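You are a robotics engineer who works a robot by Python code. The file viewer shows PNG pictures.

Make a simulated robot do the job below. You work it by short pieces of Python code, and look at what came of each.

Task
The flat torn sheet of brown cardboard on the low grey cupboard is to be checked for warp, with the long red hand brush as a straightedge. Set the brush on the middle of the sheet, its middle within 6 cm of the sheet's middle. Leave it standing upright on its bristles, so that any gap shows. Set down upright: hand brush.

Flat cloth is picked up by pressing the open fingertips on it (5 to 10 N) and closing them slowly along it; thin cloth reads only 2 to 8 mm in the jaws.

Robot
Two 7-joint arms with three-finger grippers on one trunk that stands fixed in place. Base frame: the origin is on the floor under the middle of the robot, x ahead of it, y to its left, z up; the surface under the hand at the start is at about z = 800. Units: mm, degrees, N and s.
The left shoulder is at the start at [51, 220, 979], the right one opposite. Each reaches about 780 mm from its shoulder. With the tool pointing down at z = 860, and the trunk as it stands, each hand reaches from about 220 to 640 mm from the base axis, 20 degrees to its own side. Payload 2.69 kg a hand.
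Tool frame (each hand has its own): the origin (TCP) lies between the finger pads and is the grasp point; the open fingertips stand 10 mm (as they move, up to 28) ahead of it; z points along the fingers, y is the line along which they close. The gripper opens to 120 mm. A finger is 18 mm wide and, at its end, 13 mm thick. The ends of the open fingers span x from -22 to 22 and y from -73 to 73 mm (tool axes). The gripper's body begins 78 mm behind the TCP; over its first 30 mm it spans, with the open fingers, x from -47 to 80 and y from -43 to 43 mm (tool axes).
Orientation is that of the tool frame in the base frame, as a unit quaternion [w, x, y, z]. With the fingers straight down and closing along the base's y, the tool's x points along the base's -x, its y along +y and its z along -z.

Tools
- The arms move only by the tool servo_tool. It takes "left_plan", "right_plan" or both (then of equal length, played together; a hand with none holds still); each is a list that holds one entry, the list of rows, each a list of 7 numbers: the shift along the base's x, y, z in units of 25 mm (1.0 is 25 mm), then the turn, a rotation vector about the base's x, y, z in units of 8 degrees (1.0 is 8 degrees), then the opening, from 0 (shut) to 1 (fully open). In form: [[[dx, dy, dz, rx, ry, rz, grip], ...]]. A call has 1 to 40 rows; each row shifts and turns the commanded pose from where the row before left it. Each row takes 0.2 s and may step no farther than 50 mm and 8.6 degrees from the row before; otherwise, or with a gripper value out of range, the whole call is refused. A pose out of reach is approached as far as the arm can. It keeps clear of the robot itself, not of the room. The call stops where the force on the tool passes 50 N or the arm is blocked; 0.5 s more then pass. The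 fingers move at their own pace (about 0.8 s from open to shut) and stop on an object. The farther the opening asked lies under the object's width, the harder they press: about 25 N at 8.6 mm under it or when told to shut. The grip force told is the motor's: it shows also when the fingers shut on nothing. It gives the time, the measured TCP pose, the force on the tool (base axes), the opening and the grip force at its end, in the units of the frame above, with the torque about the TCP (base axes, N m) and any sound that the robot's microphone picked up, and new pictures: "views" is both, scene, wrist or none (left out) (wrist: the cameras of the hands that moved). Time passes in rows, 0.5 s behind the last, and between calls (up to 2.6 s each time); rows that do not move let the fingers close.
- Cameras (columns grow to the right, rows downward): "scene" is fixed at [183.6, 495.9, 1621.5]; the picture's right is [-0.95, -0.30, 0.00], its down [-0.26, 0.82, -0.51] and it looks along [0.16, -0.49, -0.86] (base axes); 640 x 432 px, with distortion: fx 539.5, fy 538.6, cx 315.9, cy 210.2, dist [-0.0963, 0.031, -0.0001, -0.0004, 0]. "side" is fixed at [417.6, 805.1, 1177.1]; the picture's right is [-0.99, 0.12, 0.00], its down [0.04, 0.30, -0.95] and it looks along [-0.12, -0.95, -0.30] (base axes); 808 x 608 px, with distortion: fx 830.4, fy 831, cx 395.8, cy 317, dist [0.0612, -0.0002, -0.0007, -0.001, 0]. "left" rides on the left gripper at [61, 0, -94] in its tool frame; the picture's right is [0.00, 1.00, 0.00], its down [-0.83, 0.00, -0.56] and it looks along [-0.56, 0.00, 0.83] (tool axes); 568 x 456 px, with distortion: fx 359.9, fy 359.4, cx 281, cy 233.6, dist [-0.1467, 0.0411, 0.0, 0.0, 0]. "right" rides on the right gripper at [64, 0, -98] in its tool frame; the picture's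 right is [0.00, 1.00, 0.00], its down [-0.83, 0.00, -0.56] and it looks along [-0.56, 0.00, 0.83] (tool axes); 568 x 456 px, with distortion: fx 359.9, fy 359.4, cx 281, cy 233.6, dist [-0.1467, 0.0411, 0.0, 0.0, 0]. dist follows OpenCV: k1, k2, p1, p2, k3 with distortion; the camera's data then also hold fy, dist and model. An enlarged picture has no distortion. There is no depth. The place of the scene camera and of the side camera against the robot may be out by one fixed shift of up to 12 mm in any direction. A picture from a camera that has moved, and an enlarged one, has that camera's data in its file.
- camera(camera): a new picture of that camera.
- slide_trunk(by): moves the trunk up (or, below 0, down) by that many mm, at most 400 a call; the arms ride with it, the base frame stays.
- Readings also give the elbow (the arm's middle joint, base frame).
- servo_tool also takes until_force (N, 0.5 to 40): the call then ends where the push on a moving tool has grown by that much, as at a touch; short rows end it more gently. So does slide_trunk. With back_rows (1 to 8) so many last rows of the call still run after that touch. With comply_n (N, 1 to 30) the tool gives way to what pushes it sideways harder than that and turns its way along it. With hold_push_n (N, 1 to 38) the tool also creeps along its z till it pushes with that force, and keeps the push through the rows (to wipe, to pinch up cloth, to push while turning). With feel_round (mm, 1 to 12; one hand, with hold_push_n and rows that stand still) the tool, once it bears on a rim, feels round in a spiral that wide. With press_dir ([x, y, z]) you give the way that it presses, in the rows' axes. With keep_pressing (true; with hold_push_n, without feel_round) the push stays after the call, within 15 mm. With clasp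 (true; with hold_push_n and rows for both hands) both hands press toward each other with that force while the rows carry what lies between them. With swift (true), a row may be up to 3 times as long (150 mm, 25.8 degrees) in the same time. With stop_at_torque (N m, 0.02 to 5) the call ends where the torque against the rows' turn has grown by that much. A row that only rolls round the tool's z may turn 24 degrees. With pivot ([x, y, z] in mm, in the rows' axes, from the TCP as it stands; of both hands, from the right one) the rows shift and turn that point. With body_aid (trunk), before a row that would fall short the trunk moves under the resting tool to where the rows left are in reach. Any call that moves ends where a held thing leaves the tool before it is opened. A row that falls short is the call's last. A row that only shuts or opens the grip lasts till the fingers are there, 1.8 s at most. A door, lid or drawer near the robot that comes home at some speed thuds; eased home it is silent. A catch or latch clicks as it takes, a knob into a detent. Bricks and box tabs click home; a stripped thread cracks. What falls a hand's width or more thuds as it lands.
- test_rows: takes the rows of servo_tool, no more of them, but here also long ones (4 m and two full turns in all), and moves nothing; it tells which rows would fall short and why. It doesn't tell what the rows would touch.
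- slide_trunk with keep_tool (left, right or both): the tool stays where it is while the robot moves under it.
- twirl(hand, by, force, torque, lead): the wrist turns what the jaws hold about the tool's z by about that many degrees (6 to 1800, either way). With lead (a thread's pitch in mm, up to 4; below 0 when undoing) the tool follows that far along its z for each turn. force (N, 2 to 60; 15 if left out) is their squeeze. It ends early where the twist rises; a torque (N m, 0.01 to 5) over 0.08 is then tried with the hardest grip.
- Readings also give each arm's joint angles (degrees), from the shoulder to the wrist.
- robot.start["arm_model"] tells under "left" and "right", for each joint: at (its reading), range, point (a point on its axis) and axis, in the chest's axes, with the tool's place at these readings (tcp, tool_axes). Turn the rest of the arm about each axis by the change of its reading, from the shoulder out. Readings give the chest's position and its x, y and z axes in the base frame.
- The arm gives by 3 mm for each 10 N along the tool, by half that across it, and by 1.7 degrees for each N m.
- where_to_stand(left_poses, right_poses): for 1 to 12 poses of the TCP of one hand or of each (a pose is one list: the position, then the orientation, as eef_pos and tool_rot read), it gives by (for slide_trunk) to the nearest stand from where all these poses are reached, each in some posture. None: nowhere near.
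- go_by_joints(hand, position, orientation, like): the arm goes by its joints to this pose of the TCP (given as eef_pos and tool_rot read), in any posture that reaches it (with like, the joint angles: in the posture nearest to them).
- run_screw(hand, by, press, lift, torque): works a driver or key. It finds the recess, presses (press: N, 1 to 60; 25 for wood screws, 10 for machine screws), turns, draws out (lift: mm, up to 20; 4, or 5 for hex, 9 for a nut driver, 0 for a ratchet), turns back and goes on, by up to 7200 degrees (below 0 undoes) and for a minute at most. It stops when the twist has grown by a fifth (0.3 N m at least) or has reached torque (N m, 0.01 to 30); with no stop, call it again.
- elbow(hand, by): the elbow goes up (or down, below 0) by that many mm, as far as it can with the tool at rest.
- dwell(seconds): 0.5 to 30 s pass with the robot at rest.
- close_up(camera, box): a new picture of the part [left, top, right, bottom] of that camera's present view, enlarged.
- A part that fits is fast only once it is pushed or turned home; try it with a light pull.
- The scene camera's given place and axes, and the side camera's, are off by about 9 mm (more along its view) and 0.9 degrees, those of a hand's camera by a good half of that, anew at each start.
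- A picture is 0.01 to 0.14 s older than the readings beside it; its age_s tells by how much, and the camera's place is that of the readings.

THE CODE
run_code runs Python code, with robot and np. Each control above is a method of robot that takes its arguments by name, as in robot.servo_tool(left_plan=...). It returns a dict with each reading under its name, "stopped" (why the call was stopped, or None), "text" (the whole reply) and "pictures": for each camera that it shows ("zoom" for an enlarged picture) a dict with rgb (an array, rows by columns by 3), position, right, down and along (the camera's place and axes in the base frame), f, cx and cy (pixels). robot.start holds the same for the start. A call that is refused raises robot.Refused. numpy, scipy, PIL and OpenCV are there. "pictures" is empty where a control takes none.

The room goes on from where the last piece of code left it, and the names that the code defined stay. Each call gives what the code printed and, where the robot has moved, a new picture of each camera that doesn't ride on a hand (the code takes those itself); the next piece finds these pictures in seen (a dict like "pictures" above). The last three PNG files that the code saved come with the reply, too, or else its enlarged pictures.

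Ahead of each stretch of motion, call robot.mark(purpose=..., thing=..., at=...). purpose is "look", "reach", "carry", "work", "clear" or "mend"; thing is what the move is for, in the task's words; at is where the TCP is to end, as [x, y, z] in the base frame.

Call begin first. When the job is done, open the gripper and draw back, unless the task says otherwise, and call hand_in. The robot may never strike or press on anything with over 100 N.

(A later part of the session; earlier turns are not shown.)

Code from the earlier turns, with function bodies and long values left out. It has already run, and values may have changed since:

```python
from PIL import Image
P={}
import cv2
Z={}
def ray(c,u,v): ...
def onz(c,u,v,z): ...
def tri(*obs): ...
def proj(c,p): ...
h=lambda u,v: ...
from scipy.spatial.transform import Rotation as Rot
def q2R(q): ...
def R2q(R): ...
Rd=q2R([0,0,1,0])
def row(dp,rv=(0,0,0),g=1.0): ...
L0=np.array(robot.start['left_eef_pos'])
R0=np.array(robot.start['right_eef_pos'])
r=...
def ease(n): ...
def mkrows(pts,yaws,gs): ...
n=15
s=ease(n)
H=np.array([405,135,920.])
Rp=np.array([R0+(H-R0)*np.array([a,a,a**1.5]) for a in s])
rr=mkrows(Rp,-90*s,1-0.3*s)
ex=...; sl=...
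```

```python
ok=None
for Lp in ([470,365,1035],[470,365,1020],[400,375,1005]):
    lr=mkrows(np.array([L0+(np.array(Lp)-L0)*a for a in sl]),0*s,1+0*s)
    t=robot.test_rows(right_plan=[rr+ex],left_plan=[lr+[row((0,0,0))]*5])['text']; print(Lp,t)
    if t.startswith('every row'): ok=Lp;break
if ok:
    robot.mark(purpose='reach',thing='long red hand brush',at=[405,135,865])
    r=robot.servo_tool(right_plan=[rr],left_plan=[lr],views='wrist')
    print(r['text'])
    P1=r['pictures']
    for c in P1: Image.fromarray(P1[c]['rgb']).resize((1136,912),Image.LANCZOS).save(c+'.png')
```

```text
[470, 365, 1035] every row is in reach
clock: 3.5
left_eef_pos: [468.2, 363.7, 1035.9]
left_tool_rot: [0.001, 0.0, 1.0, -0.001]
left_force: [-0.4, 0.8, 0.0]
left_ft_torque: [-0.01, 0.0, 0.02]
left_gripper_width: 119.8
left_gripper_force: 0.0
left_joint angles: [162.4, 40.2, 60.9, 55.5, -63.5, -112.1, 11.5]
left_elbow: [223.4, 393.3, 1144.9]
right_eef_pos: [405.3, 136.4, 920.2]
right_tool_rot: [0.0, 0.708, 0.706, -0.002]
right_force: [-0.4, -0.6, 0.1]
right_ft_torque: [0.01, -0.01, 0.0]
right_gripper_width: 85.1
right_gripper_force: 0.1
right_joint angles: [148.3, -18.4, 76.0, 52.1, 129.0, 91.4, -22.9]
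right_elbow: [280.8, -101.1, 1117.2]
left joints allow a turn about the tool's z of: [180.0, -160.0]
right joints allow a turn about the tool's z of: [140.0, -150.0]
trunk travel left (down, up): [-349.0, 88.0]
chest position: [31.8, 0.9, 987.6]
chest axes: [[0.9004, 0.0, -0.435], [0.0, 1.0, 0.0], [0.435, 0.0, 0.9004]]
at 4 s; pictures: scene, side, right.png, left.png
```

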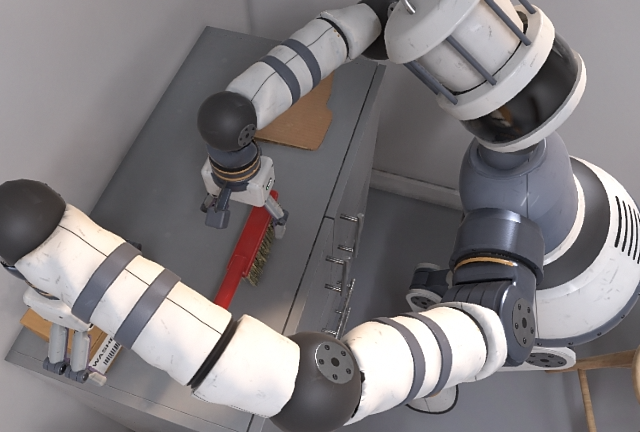

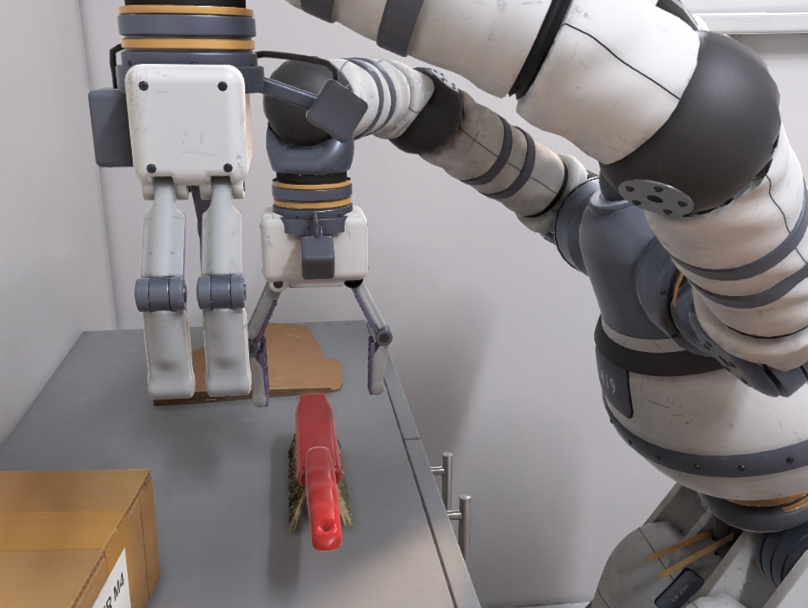

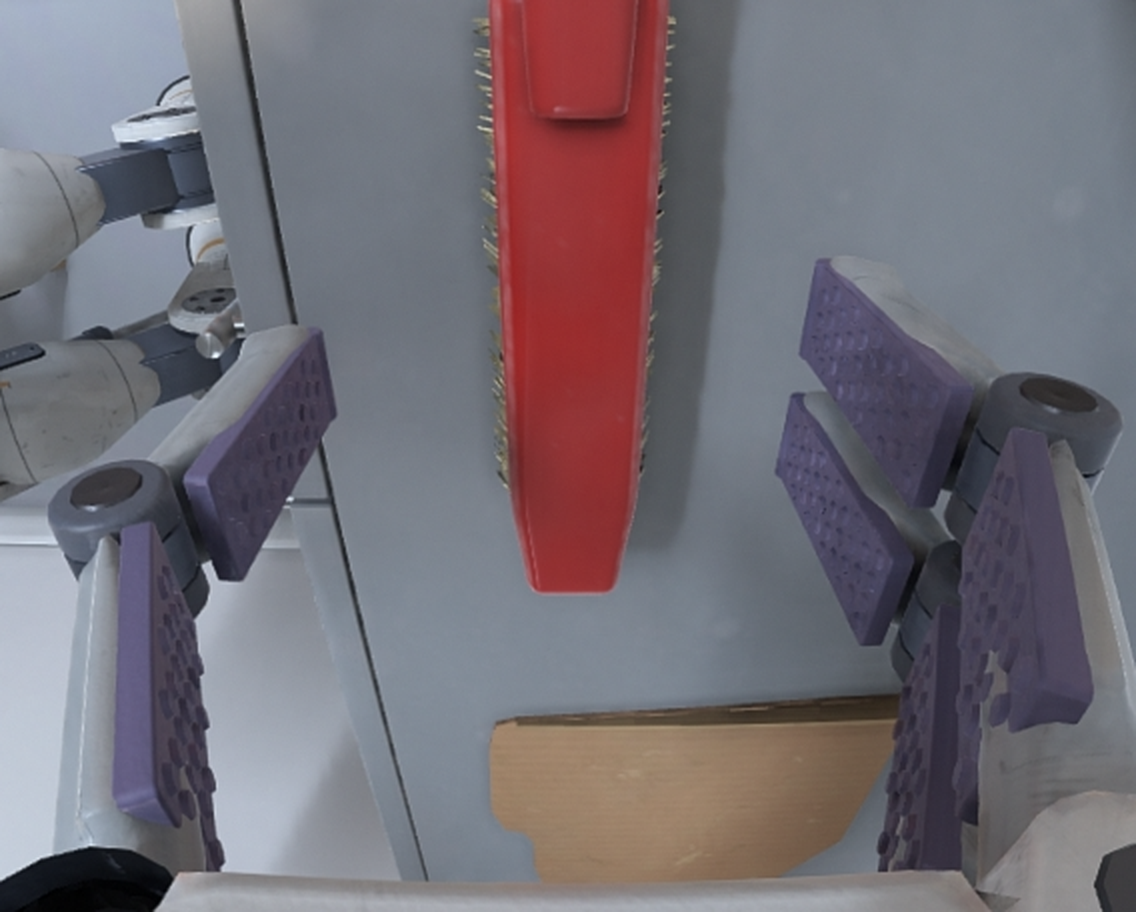

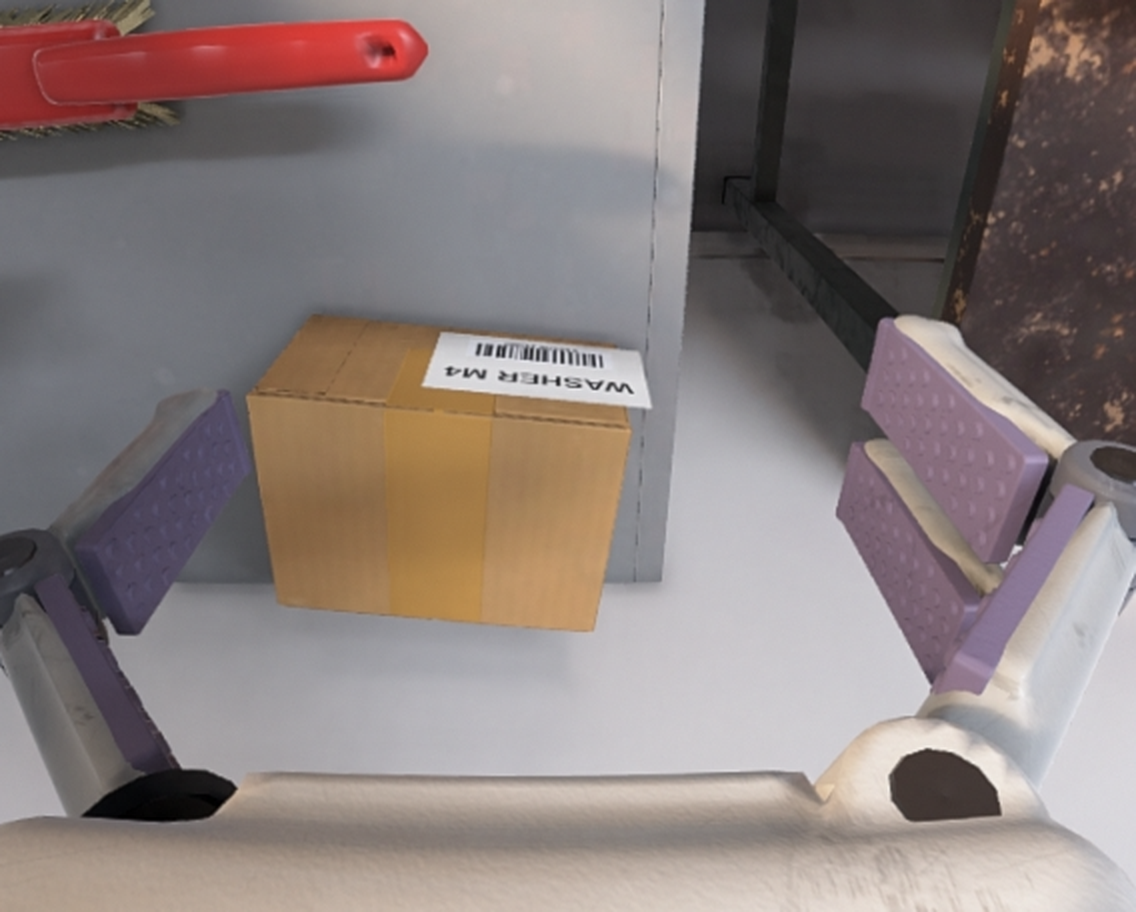

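```python
c=P1['right']
print(c['position'],c['right'],c['along'])
for a,b in [((491,60),(666,60)),((497,240),(656,240)),((510,470),(640,470)),((533,590),(615,590))]:
    A,B=onz(c,*h(*a),858),onz(c,*h(*b),858); print(A.round(1),B.round(1),((A+B)/2).round(1),np.linalg.norm(A-B).round(1))
print('nose',tri((c,*h(574,591)),(Z['sb'],380,45)), tri((c,*h(574,591)),(Z['lb'],*h(58,468))))
print('handle start',tri((c,*h(578,114)),(Z['sb'],395,217)),tri((c,*h(578,114)),(Z['lb'],*h(529,466))),tri((P1['left'],*h(37,72)),(Z['lb'],*h(529,466))))
print('hole',tri((P1['left'],*h(378,50)),(Z['lb'],*h(1005,472))))
print('sheet c4',tri((c,*h(497,722)),(Z['rs'],*h(1028,144))))
# finger pad tips
def onx(c,u,v,x):
    o,d=ray(c,u,v); return o+d*(x-o[0])/d[0]
for p,x in [((321,330),405.3-42.5),((337,412),405.3-42.5),((817,260),405.3+42.5),((800,352),405.3+42.5),((792,396),405.3+42.5),((777,470),405.3+42.5)]:
    print(onx(c,*h(*p),x).round(1),onz(c,*h(*p),901).round(1))
z=robot.close_up(camera='side',box=[220,330,420,560])['pictures']['zoom']; Z['s1']=z
Image.fromarray(z['rgb']).save('s1.png')
```

```text
[ 405.1  200.2 1020. ] [ 1.      0.0029 -0.0014] [ 5.000e-04 -5.575e-01 -8.302e-01]
[390.4 191.4 858. ] [426.  191.6 858. ] [408.2 191.5 858. ] 35.6
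[390.2 153.6 858. ] [426.2 153.8 858. ] [408.2 153.7 858. ] 36.0
[390.9  90.6 858. ] [426.3  90.7 858. ] [408.6  90.7 858. ] 35.4
[396.3  46.  858. ] [421.5  46.1 858. ] [408.9  46.  858. ] 25.2
nose (array([406.5,  51.3, 863.7]), [2.2, 2.2]) (array([411.7,  43.9, 858.5]), [3.3, 3.3])
handle start (array([406.1, 182.3, 870.7]), [1.9, 1.9]) (array([412.1, 176.5, 854.5]), [5.4, 5.4]) (array([417.9, 172.9, 852.1]), [1.0, 1.0])
hole (array([418.4, 303.6, 858.3]), [1.1, 1.1])
sheet c4 (array([ 369.4, -101.9,  797.9]), [3.5, 3.5])
[362.8 151.4 904.3] [361.6 150.  901. ]
[362.8 134.6 903.8] [361.8 133.  901. ]
[447.8 164.  903.1] [448.6 163.3 901. ]
[447.8 146.9 903. ] [448.5 146.  901. ]
[447.8 138.  903.2] [448.6 136.8 901. ]
[447.8 121.2 903. ] [448.5 119.9 901. ]
at 4 s; pictures: s1.png
```

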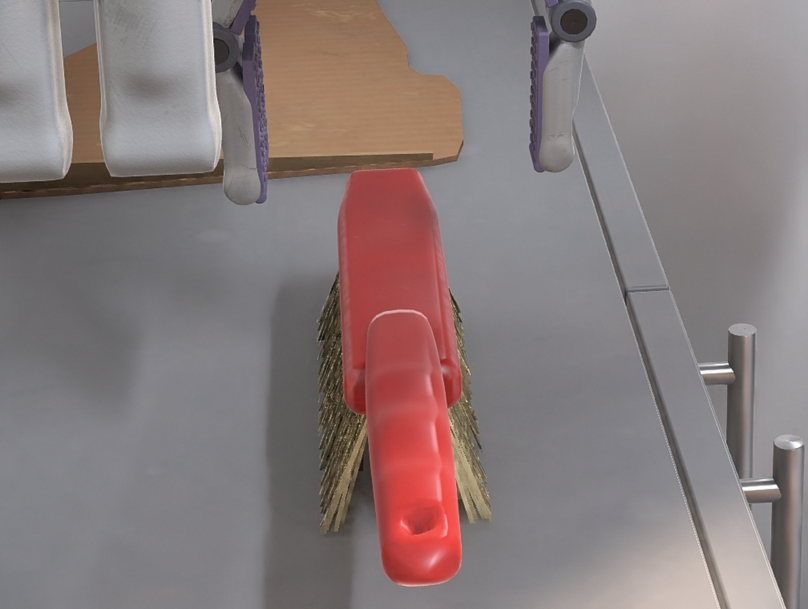

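```python
cur=np.array(r['right_eef_pos']); G=np.array([408.3,140,863.])
s4=ease(5)
pts=np.array([cur+(G-cur)*np.array([min(1,a*1.6),a,a]) for a in s4])
rows=mkrows(pts,0*s4,0.7-0.22*s4)+[row((0,0,0),g=g) for g in (0.38,0.3,0.2,0.2,0.2)]
print(robot.test_rows(right_plan=[rows])['text'])
robot.mark(purpose='reach',thing='long red hand brush',at=G.tolist())
r=robot.servo_tool(right_plan=[rows],views='wrist')
print(r['text'])
P2=r['pictures']
Image.fromarray(P2['right']['rgb']).resize((1136,912),Image.LANCZOS).save('right.png')
z=robot.close_up(camera='side',box=[220,330,420,560])['pictures']['zoom']; Z['s2']=z
Image.fromarray(z['rgb']).save('s2.png')
```

```text
every row is in reach
clock: 6.8
left_eef_pos: [468.3, 363.8, 1036.0]
left_tool_rot: [0.001, 0.0, 1.0, -0.001]
left_force: [0.3, 0.0, 0.5]
left_mean force: [-0.12, 0.18, 0.01]
left_ft_torque: [-0.01, 0.0, -0.02]
left_gripper_width: 119.8
left_gripper_force: 0.0
left_joint angles: [162.4, 40.2, 60.9, 55.4, -63.4, -112.1, 11.5]
left_elbow: [223.4, 393.3, 1144.9]
right_eef_pos: [409.0, 138.6, 861.4]
right_tool_rot: [0.001, 0.708, 0.706, -0.001]
right_force: [-0.4, -0.2, -1.0]
right_mean force: [-0.09, -0.04, 0.16]
right_ft_torque: [0.01, -0.01, -0.02]
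right_gripper_width: 35.9
right_gripper_force: 24.0
right_joint angles: [142.9, -17.8, 72.8, 57.8, 125.7, 84.3, -20.2]
right_elbow: [296.2, -106.1, 1092.3]
right joints allow a turn about the tool's z of: [130.0, -150.0]
trunk travel left (down, up): [-349.0, 88.0]
chest position: [31.8, 0.9, 987.6]
chest axes: [[0.9004, 0.0, -0.4351], [0.0, 1.0, 0.0], [0.4351, 0.0, 0.9004]]
at 7 s; pictures: scene, side, right.png, s2.png
```

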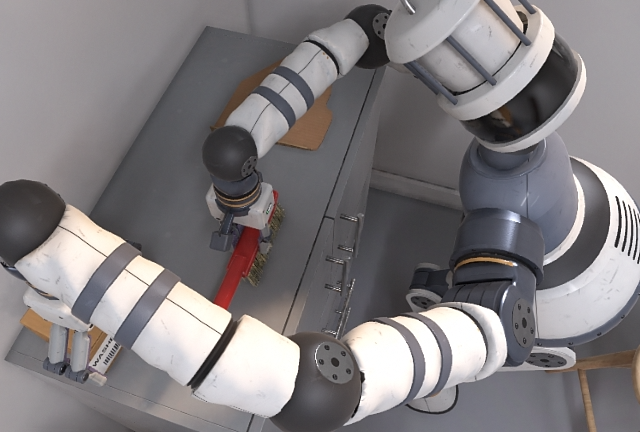

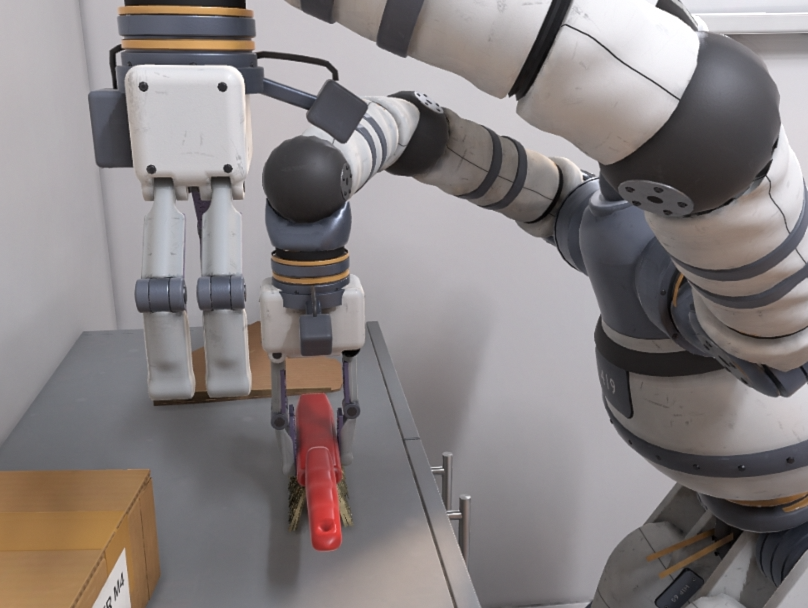

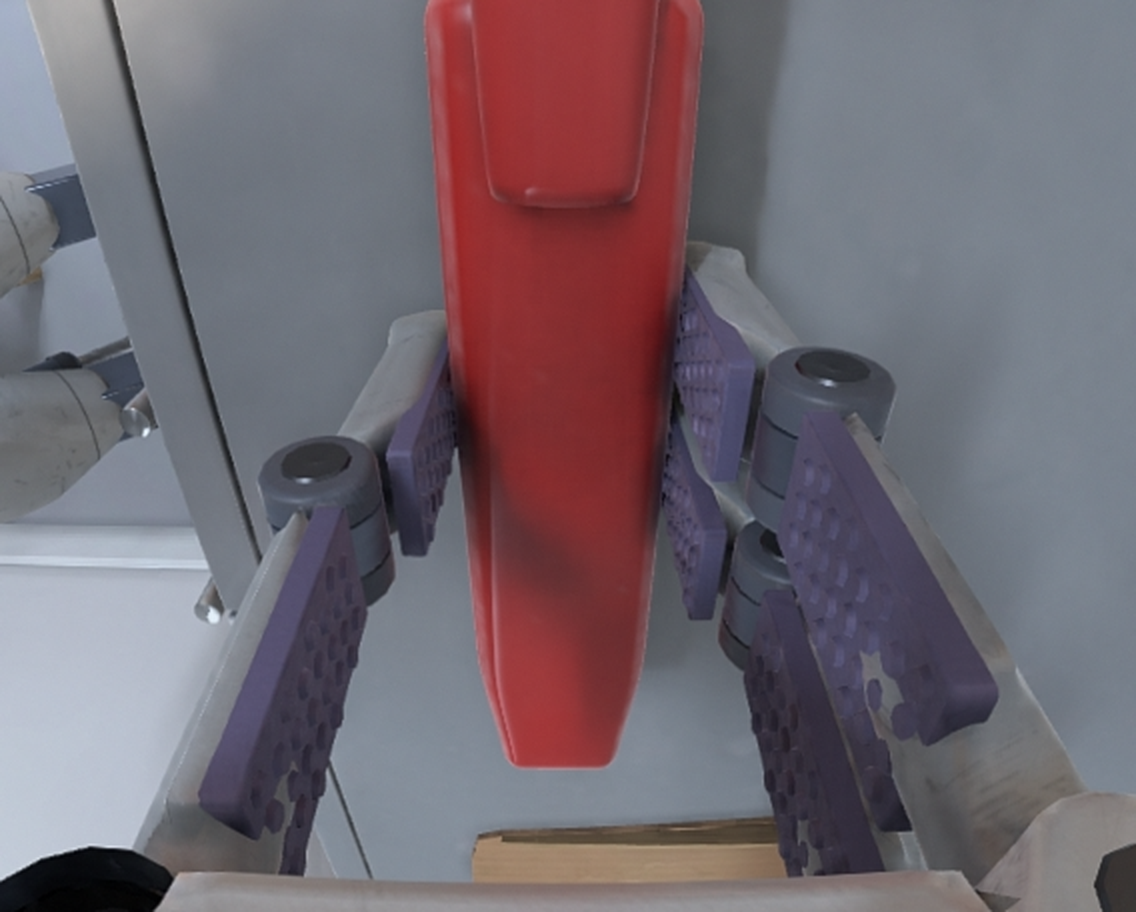

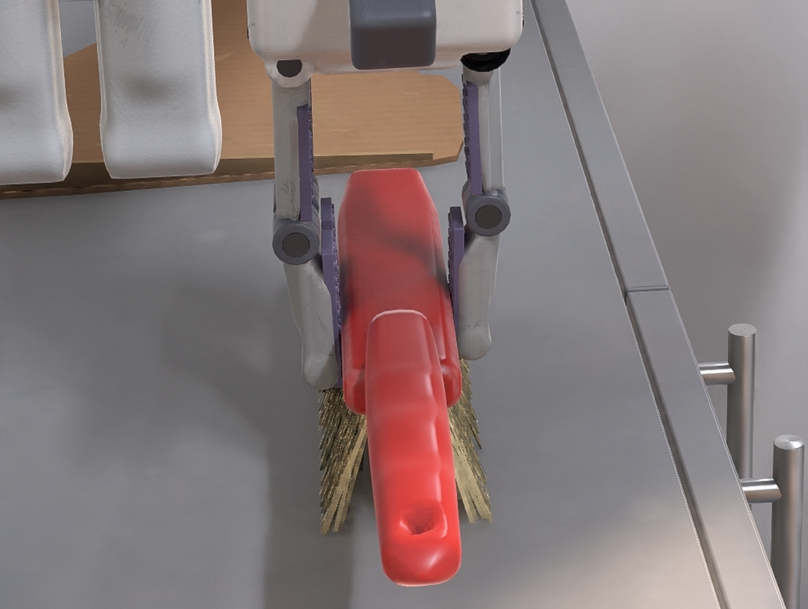

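```python
G1=np.array(r['right_eef_pos'])
T=np.array([464,-246,G1[2]+4])
fr=np.array([0,0,0.01,0.05,0.12,0.21,0.31,0.42,0.53,0.64,0.74,0.83,0.91,0.965,0.993,1.0])
dz=np.array([0,10,25,38,46,50,50,50,50,50,50,48,42,33,23,15])
pts=np.array([[*(G1[:2]+(T-G1)[:2]*a),G1[2]+b] for a,b in zip(fr,dz)])
rows=mkrows(pts,0*fr,0.2+0*fr)+[row((0,0,0),g=0.2)]*2
t=robot.test_rows(right_plan=[rows])['text'];print(t)
if t.startswith('every row'):
    robot.mark(purpose='carry',thing='long red hand brush',at=T.tolist())
    r=robot.servo_tool(right_plan=[rows],views='wrist')
    print(r['text'])
    P3=r['pictures']
    Image.fromarray(P3['right']['rgb']).resize((1136,912),Image.LANCZOS).save('right.png')
    z=robot.close_up(camera='scene',box=[200,20,370,170])['pictures']['zoom']; Z['c3']=z
    Image.fromarray(z['rgb']).save('c3.png')
    z=robot.close_up(camera='side',box=[150,260,370,420])['pictures']['zoom']; Z['s3']=z
    Image.fromarray(z['rgb']).save('s3.png')
```

```text
every row is in reach
clock: 10.3
left_eef_pos: [468.4, 363.7, 1036.0]
left_tool_rot: [0.001, 0.0, 1.0, -0.001]
left_force: [0.3, 0.0, -0.9]
left_mean force: [-0.02, 0.06, -0.33]
left_ft_torque: [0.0, 0.0, 0.0]
left_gripper_width: 119.8
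left_gripper_force: 0.1
left_joint angles: [162.4, 40.1, 60.9, 55.4, -63.4, -112.1, 11.5]
left_elbow: [223.4, 393.3, 1144.9]
right_eef_pos: [463.6, -247.9, 877.1]
right_tool_rot: [0.0, 0.708, 0.706, -0.002]
right_force: [0.1, -0.9, -1.4]
right_mean force: [0.43, -0.29, -2.65]
right_ft_torque: [0.0, 0.0, -0.03]
right_gripper_width: 35.9
right_gripper_force: 24.1
right_joint angles: [149.5, 44.5, 63.9, 91.8, 113.2, 88.6, -48.4]
right_elbow: [245.1, -406.5, 1090.4]
right joints allow a turn about the tool's z of: [230.0, -120.0]
trunk travel left (down, up): [-349.0, 88.0]
chest position: [32.0, 0.9, 987.5]
chest axes: [[0.9003, 0.0, -0.4353], [0.0, 1.0, 0.0], [0.4353, 0.0, 0.9003]]
at 10 s; pictures: scene, side, right.png, c3.png, s3.png
```

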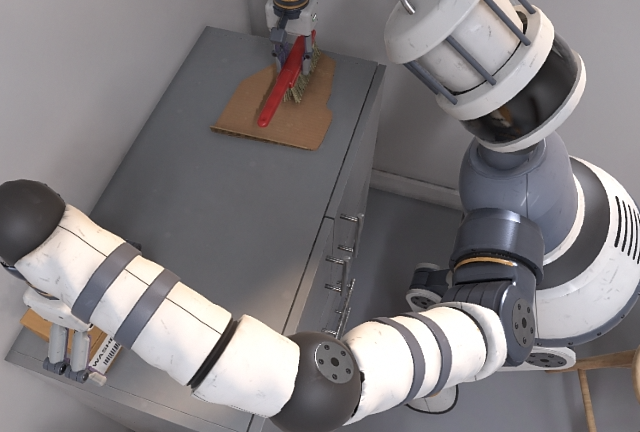

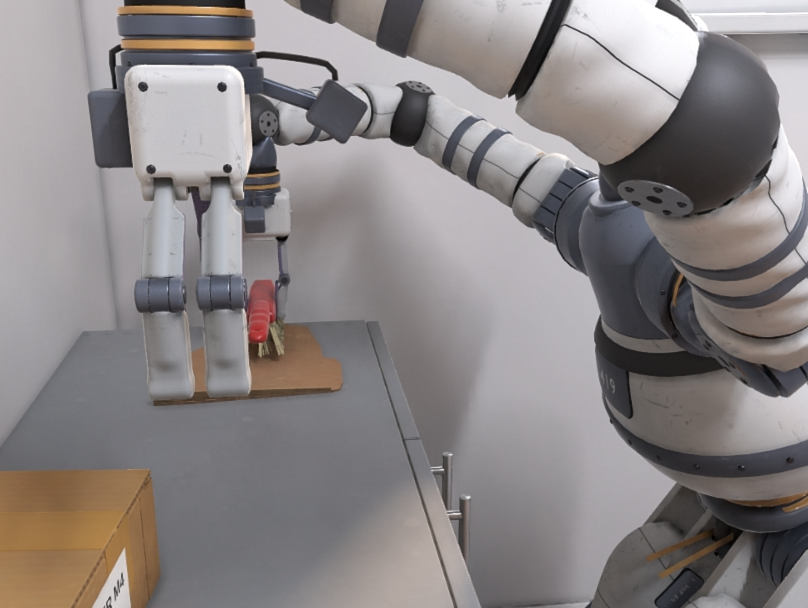

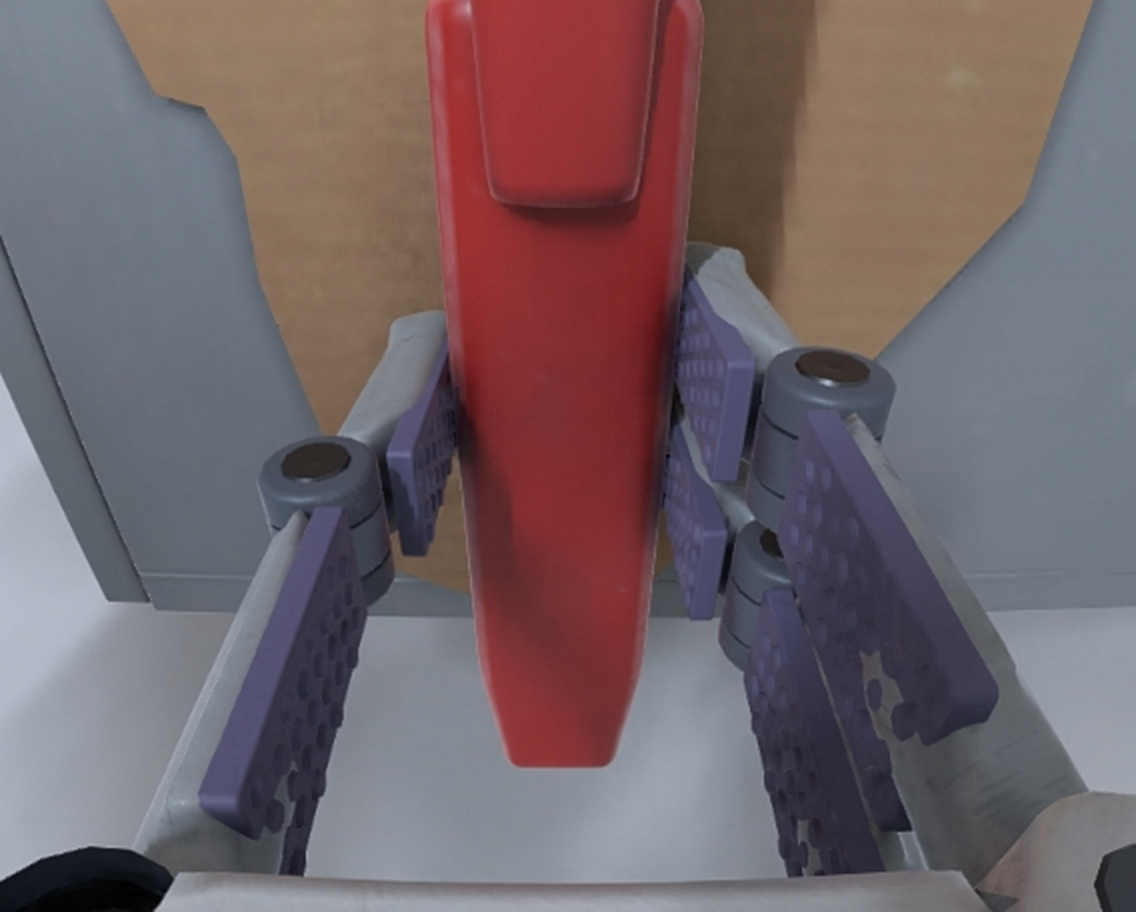

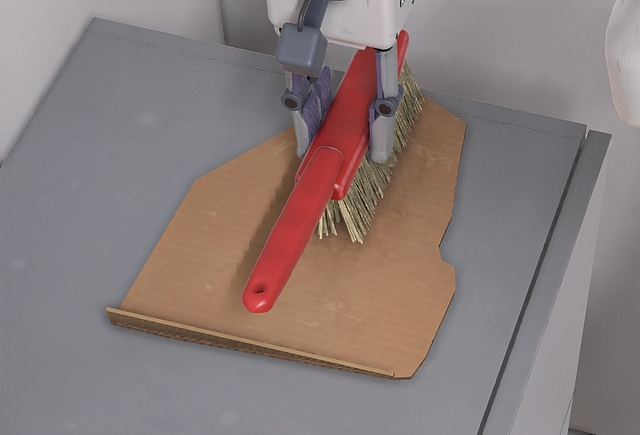

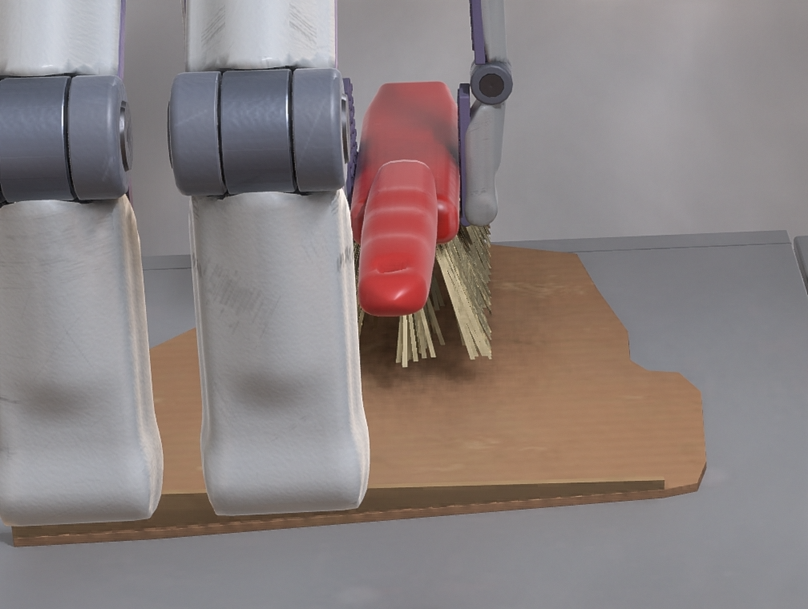

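```python
c=P3['right']
print([onz(c,*h(*p),803).round(1) for p in [(1026,205),(158,96),(205,108),(237,158)]])
robot.mark(purpose='carry',thing='long red hand brush',at=[464,-248,865])
rows=[row((0,0,-d),g=0.2) for d in (3,3,2,1.5,1,1,1,1,1,1,1,1)]
r=robot.servo_tool(right_plan=[rows],until_force=3.0,views='wrist')
print(r['text'])
P4=r['pictures']
Image.fromarray(P4['right']['rgb']).resize((1136,912),Image.LANCZOS).save('right.png')
z=robot.close_up(camera='scene',box=[200,20,370,170])['pictures']['zoom']; Z['c4']=z
Image.fromarray(z['rgb']).save('c4.png')
z=robot.close_up(camera='side',box=[150,260,370,420])['pictures']['zoom']; Z['s4']=z
Image.fromarray(z['rgb']).save('s4.png')
```

```text
[array([ 577. , -221.2,  803. ]), array([ 369.8, -198.2,  803. ]), array([ 380.5, -201.5,  803. ]), array([ 385.9, -213. ,  803. ])]
clock: 12.7
left_eef_pos: [468.3, 363.8, 1035.9]
left_tool_rot: [0.001, 0.0, 1.0, -0.001]
left_force: [-0.1, 0.1, -0.2]
left_ft_torque: [0.02, 0.0, -0.01]
left_gripper_width: 119.8
left_gripper_force: 0.0
left_joint angles: [162.4, 40.1, 60.9, 55.4, -63.4, -112.1, 11.5]
left_elbow: [221.8, 387.6, 1142.3]
right_eef_pos: [463.8, -246.5, 864.2]
right_tool_rot: [0.0, 0.708, 0.706, -0.002]
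right_force: [-0.2, 0.1, -2.1]
right_ft_torque: [-0.03, 0.02, 0.03]
right_gripper_width: 35.9
right_gripper_force: 23.9
right_joint angles: [148.5, 44.6, 63.4, 92.7, 112.5, 87.1, -47.8]
right_elbow: [246.8, -404.9, 1089.4]
right joints allow a turn about the tool's z of: [230.0, -120.0]
trunk travel left (down, up): [-349.0, 88.0]
chest position: [31.9, 0.9, 987.5]
chest axes: [[0.9003, 0.0, -0.4353], [0.0, 1.0, 0.0], [0.4353, 0.0, 0.9003]]
stopped in row 10 (right hand): the force on the tool changed by as much as was asked; the commanded pose now lies on the row's line, as far along as the tool got
at 13 s; pictures: scene, side, right.png, c4.png, s4.png
```

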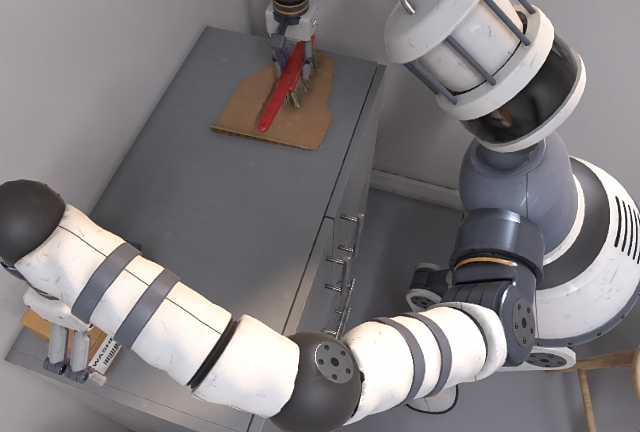

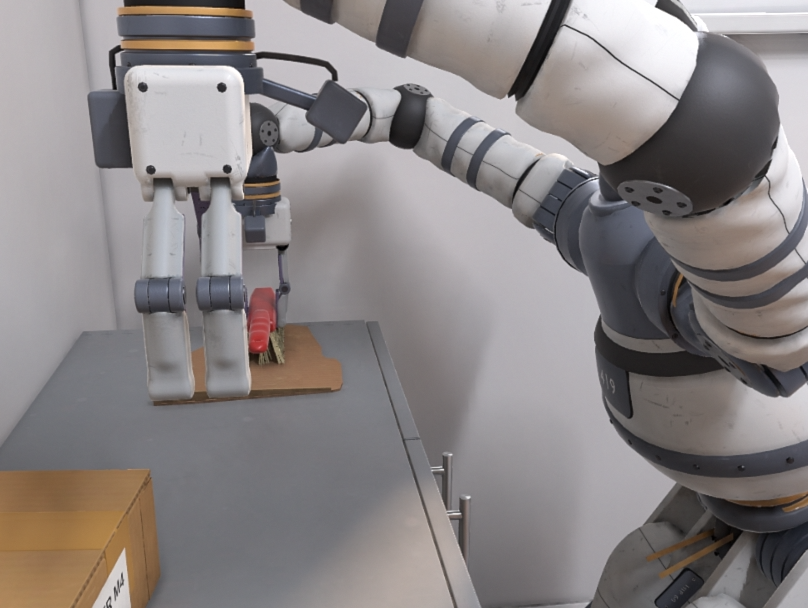

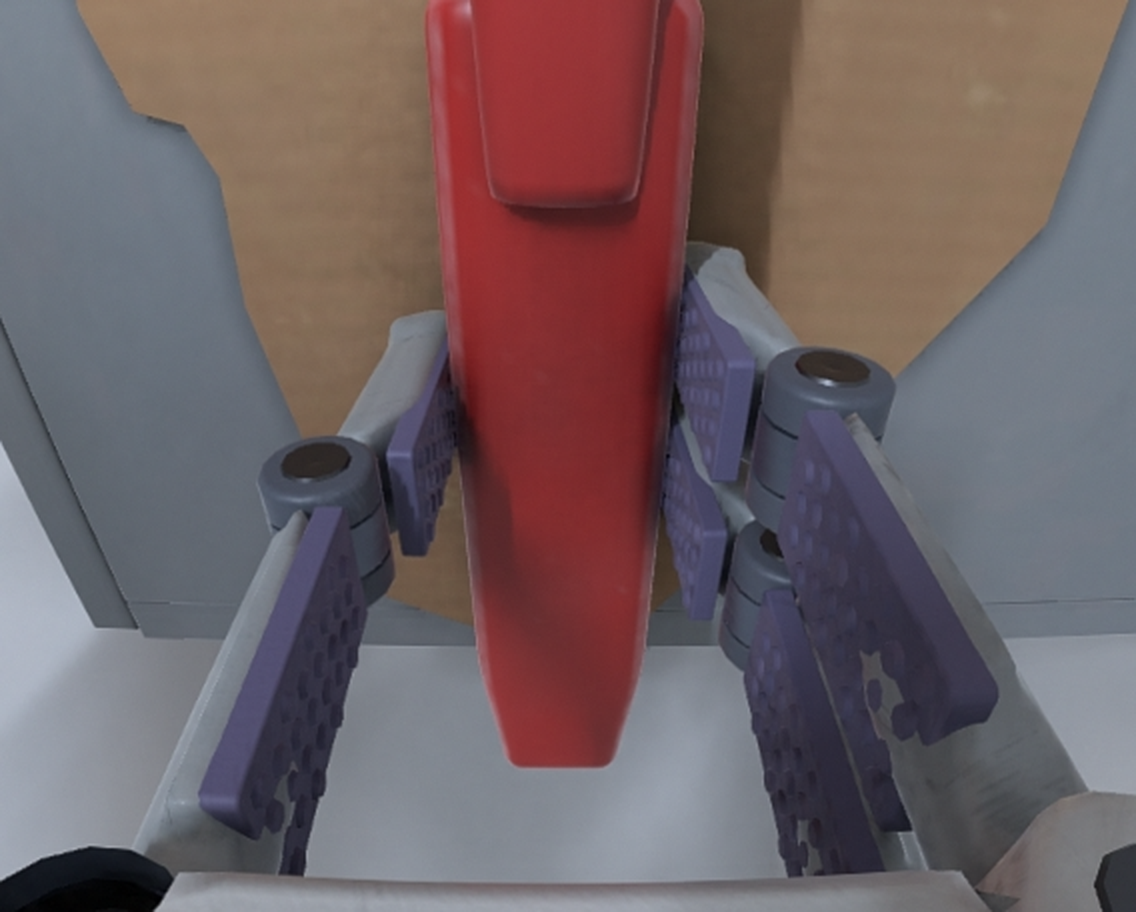

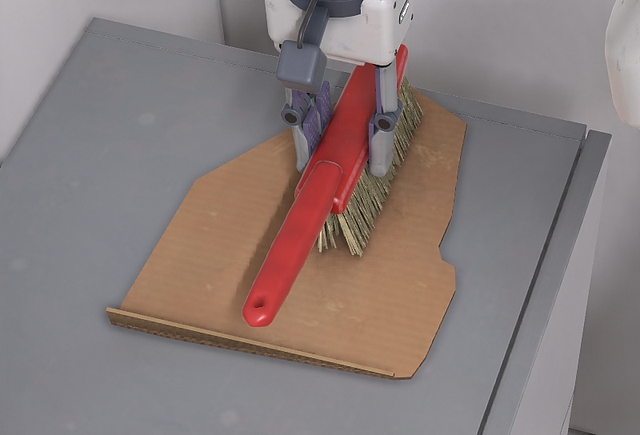

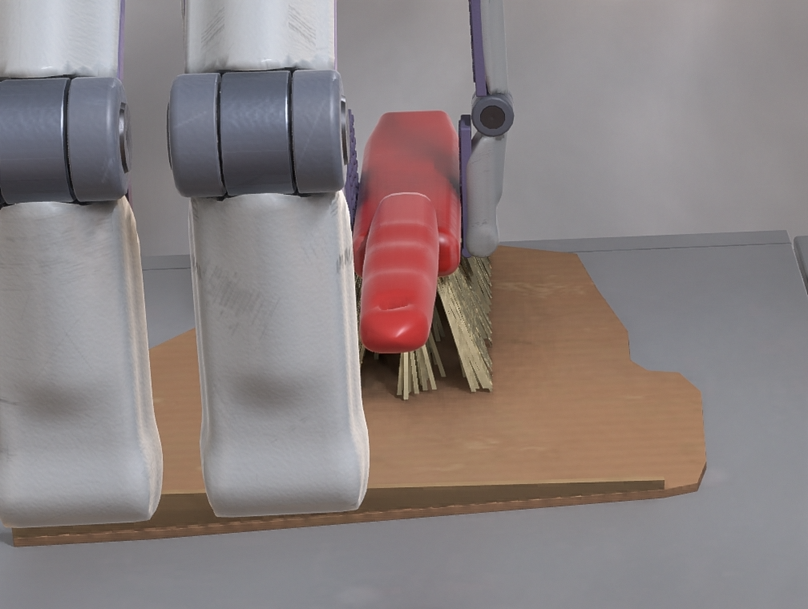

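```python
rows=[row((0,0,-0.5),g=0.27),row((0,0,0),g=0.33),row((0,0,0),g=0.42),row((0,0,0),g=0.54),row((0,0,0),g=0.66),
      row((0,0,5),g=0.78),row((0,0,14),g=0.9)]+[row((0,0,d),g=1) for d in (24,30,30,24,12)]
t=robot.test_rows(right_plan=[rows])['text'];print(t)
if t.startswith('every row'):
    robot.mark(purpose='clear',thing='long red hand brush',at=[464,-246.5,1003])
    r=robot.servo_tool(right_plan=[rows],views='wrist')
    print(r['text'])
    P5=r['pictures']
    Image.fromarray(P5['right']['rgb']).resize((1136,912),Image.LANCZOS).save('right.png')
    z=robot.close_up(camera='scene',box=[200,20,370,170])['pictures']['zoom']; Z['c5']=z
    Image.fromarray(z['rgb']).save('c5.png')
    z=robot.close_up(camera='side',box=[150,260,370,420])['pictures']['zoom']; Z['s5']=z
    Image.fromarray(z['rgb']).save('s5.png')
```

```text
every row is in reach
clock: 16.9
left_eef_pos: [468.3, 363.8, 1036.0]
left_tool_rot: [0.001, 0.0, 1.0, -0.001]
left_force: [-0.5, 0.7, 0.1]
left_ft_torque: [0.02, 0.01, 0.02]
left_gripper_width: 119.8
left_gripper_force: 0.1
left_joint angles: [162.4, 40.1, 60.9, 55.5, -63.4, -112.1, 11.5]
left_elbow: [224.9, 389.7, 1144.1]
right_eef_pos: [462.3, -245.1, 1005.3]
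right_tool_rot: [0.0, 0.708, 0.706, -0.001]
right_force: [0.3, 0.6, 0.7]
right_ft_torque: [-0.01, 0.0, -0.02]
right_gripper_width: 120.1
right_gripper_force: 0.1
right_joint angles: [158.9, 36.6, 68.7, 74.0, 120.9, 105.3, -54.8]
right_elbow: [239.8, -371.0, 1142.4]
right joints allow a turn about the tool's z of: [230.0, -120.0]
trunk travel left (down, up): [-349.0, 88.0]
chest position: [31.8, 1.0, 987.5]
chest axes: [[0.9004, -0.0001, -0.4351], [0.0, 1.0, -0.0001], [0.4351, 0.0001, 0.9004]]
at 17 s; pictures: scene, side, right.png, c5.png, s5.png
```

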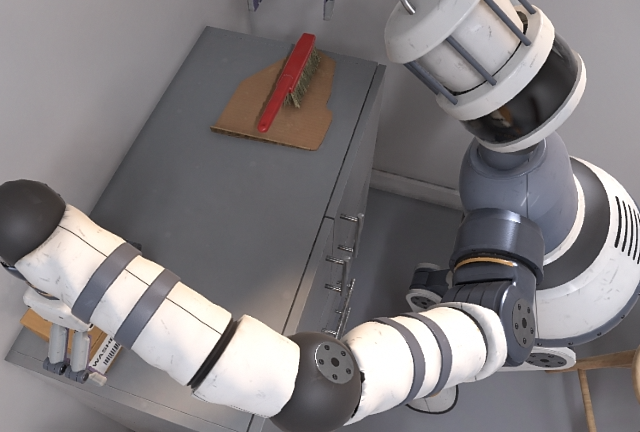

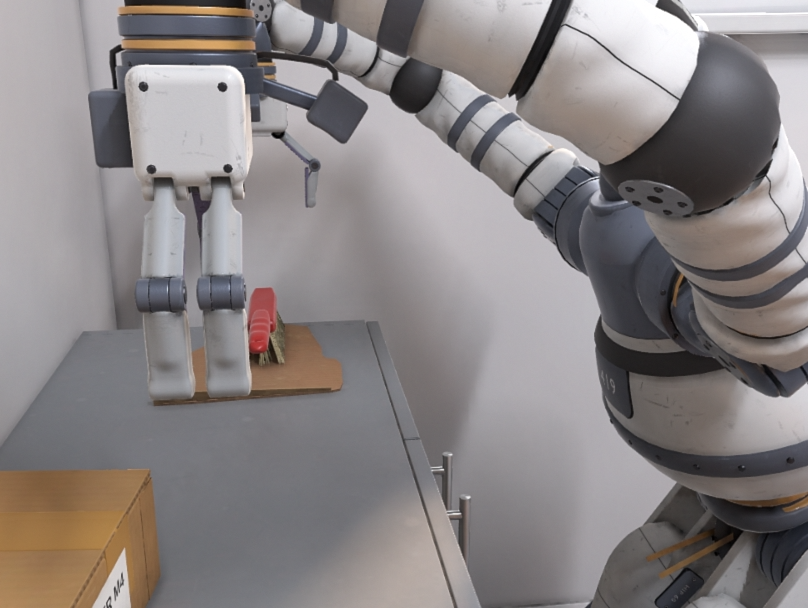

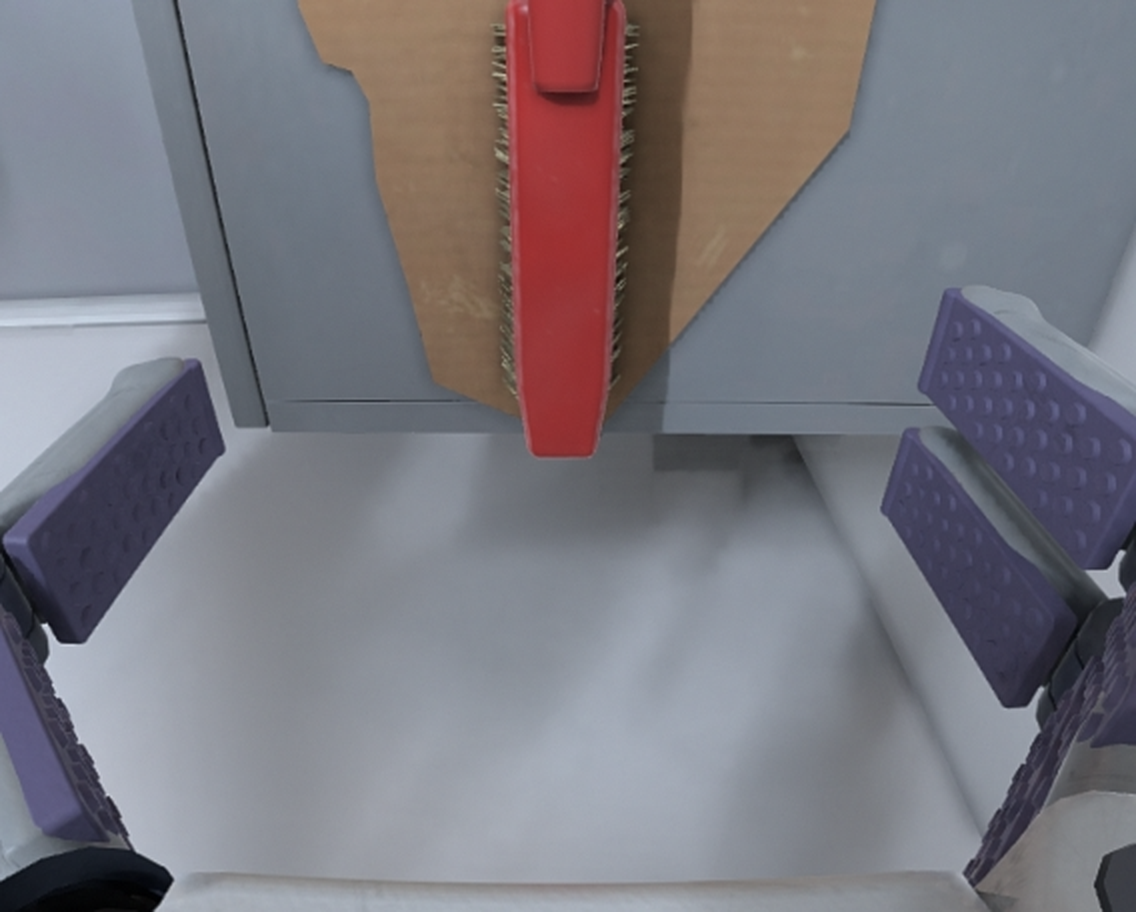

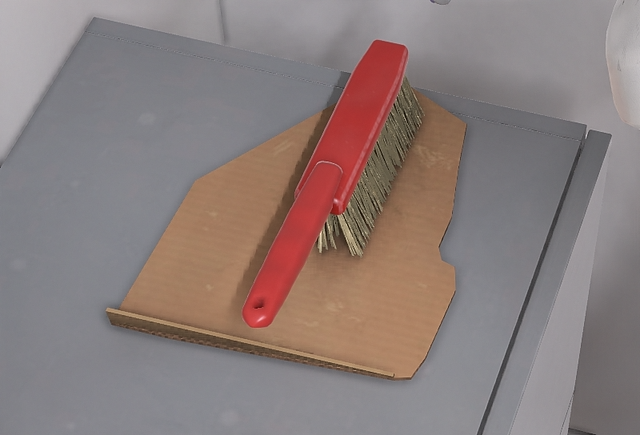

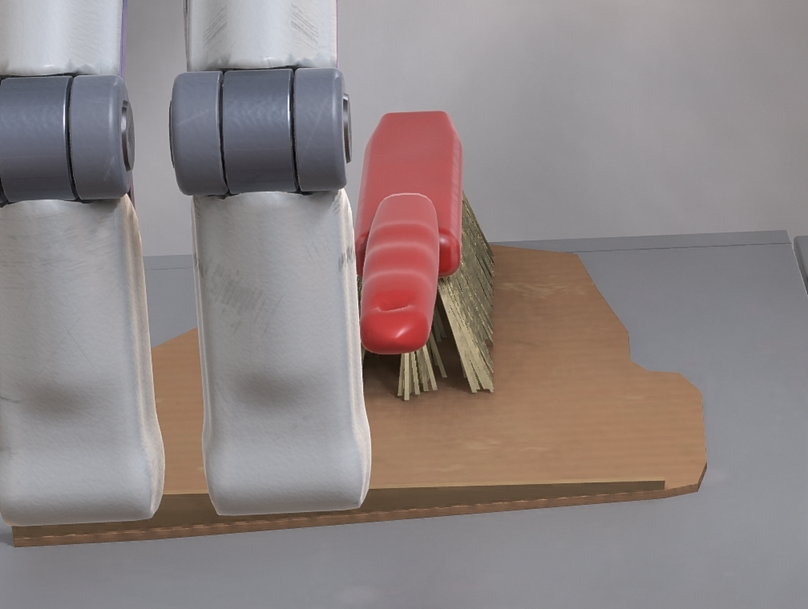

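```python
c=Z['c5']
W=np.array([onz(c,*p,803) for p in [(400,82),(466,124),(458,175),(452,217),(439,247),(443,259),(455,267),(455,291),(427,355),(411,377),(394,377),(112,320),(194,182)]])
m=cv2.moments(W[:,:2].astype(np.float32)); cen=np.array([m['m10'],m['m01']])/m['m00']; bb=((W.min(0)+W.max(0))/2)[:2]
a,b=onz(c,391,42,863),onz(c,254,326,862); mid=((a+b)/2)[:2]
print(a,b,mid,cen,bb,np.linalg.norm(mid-cen),np.linalg.norm(mid-bb))
r2=robot.camera(camera='left'); Image.fromarray(r2['pictures']['left']['rgb']).save('left.png')
```

```text
[ 462.5876793  -341.23229729  863.        ] [465.03967577 -66.72251794 862.        ] [ 463.81367753 -203.97740761] [ 471.12261146 -203.72430226] [ 473.19541912 -226.61235999] 7.313315081846536 24.50220692393852
at 17 s; pictures: left.png
```

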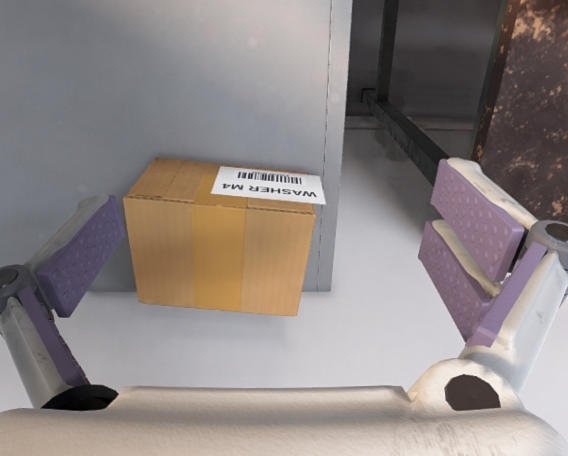

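Request:
hand_in()

```text
Handed in.
```

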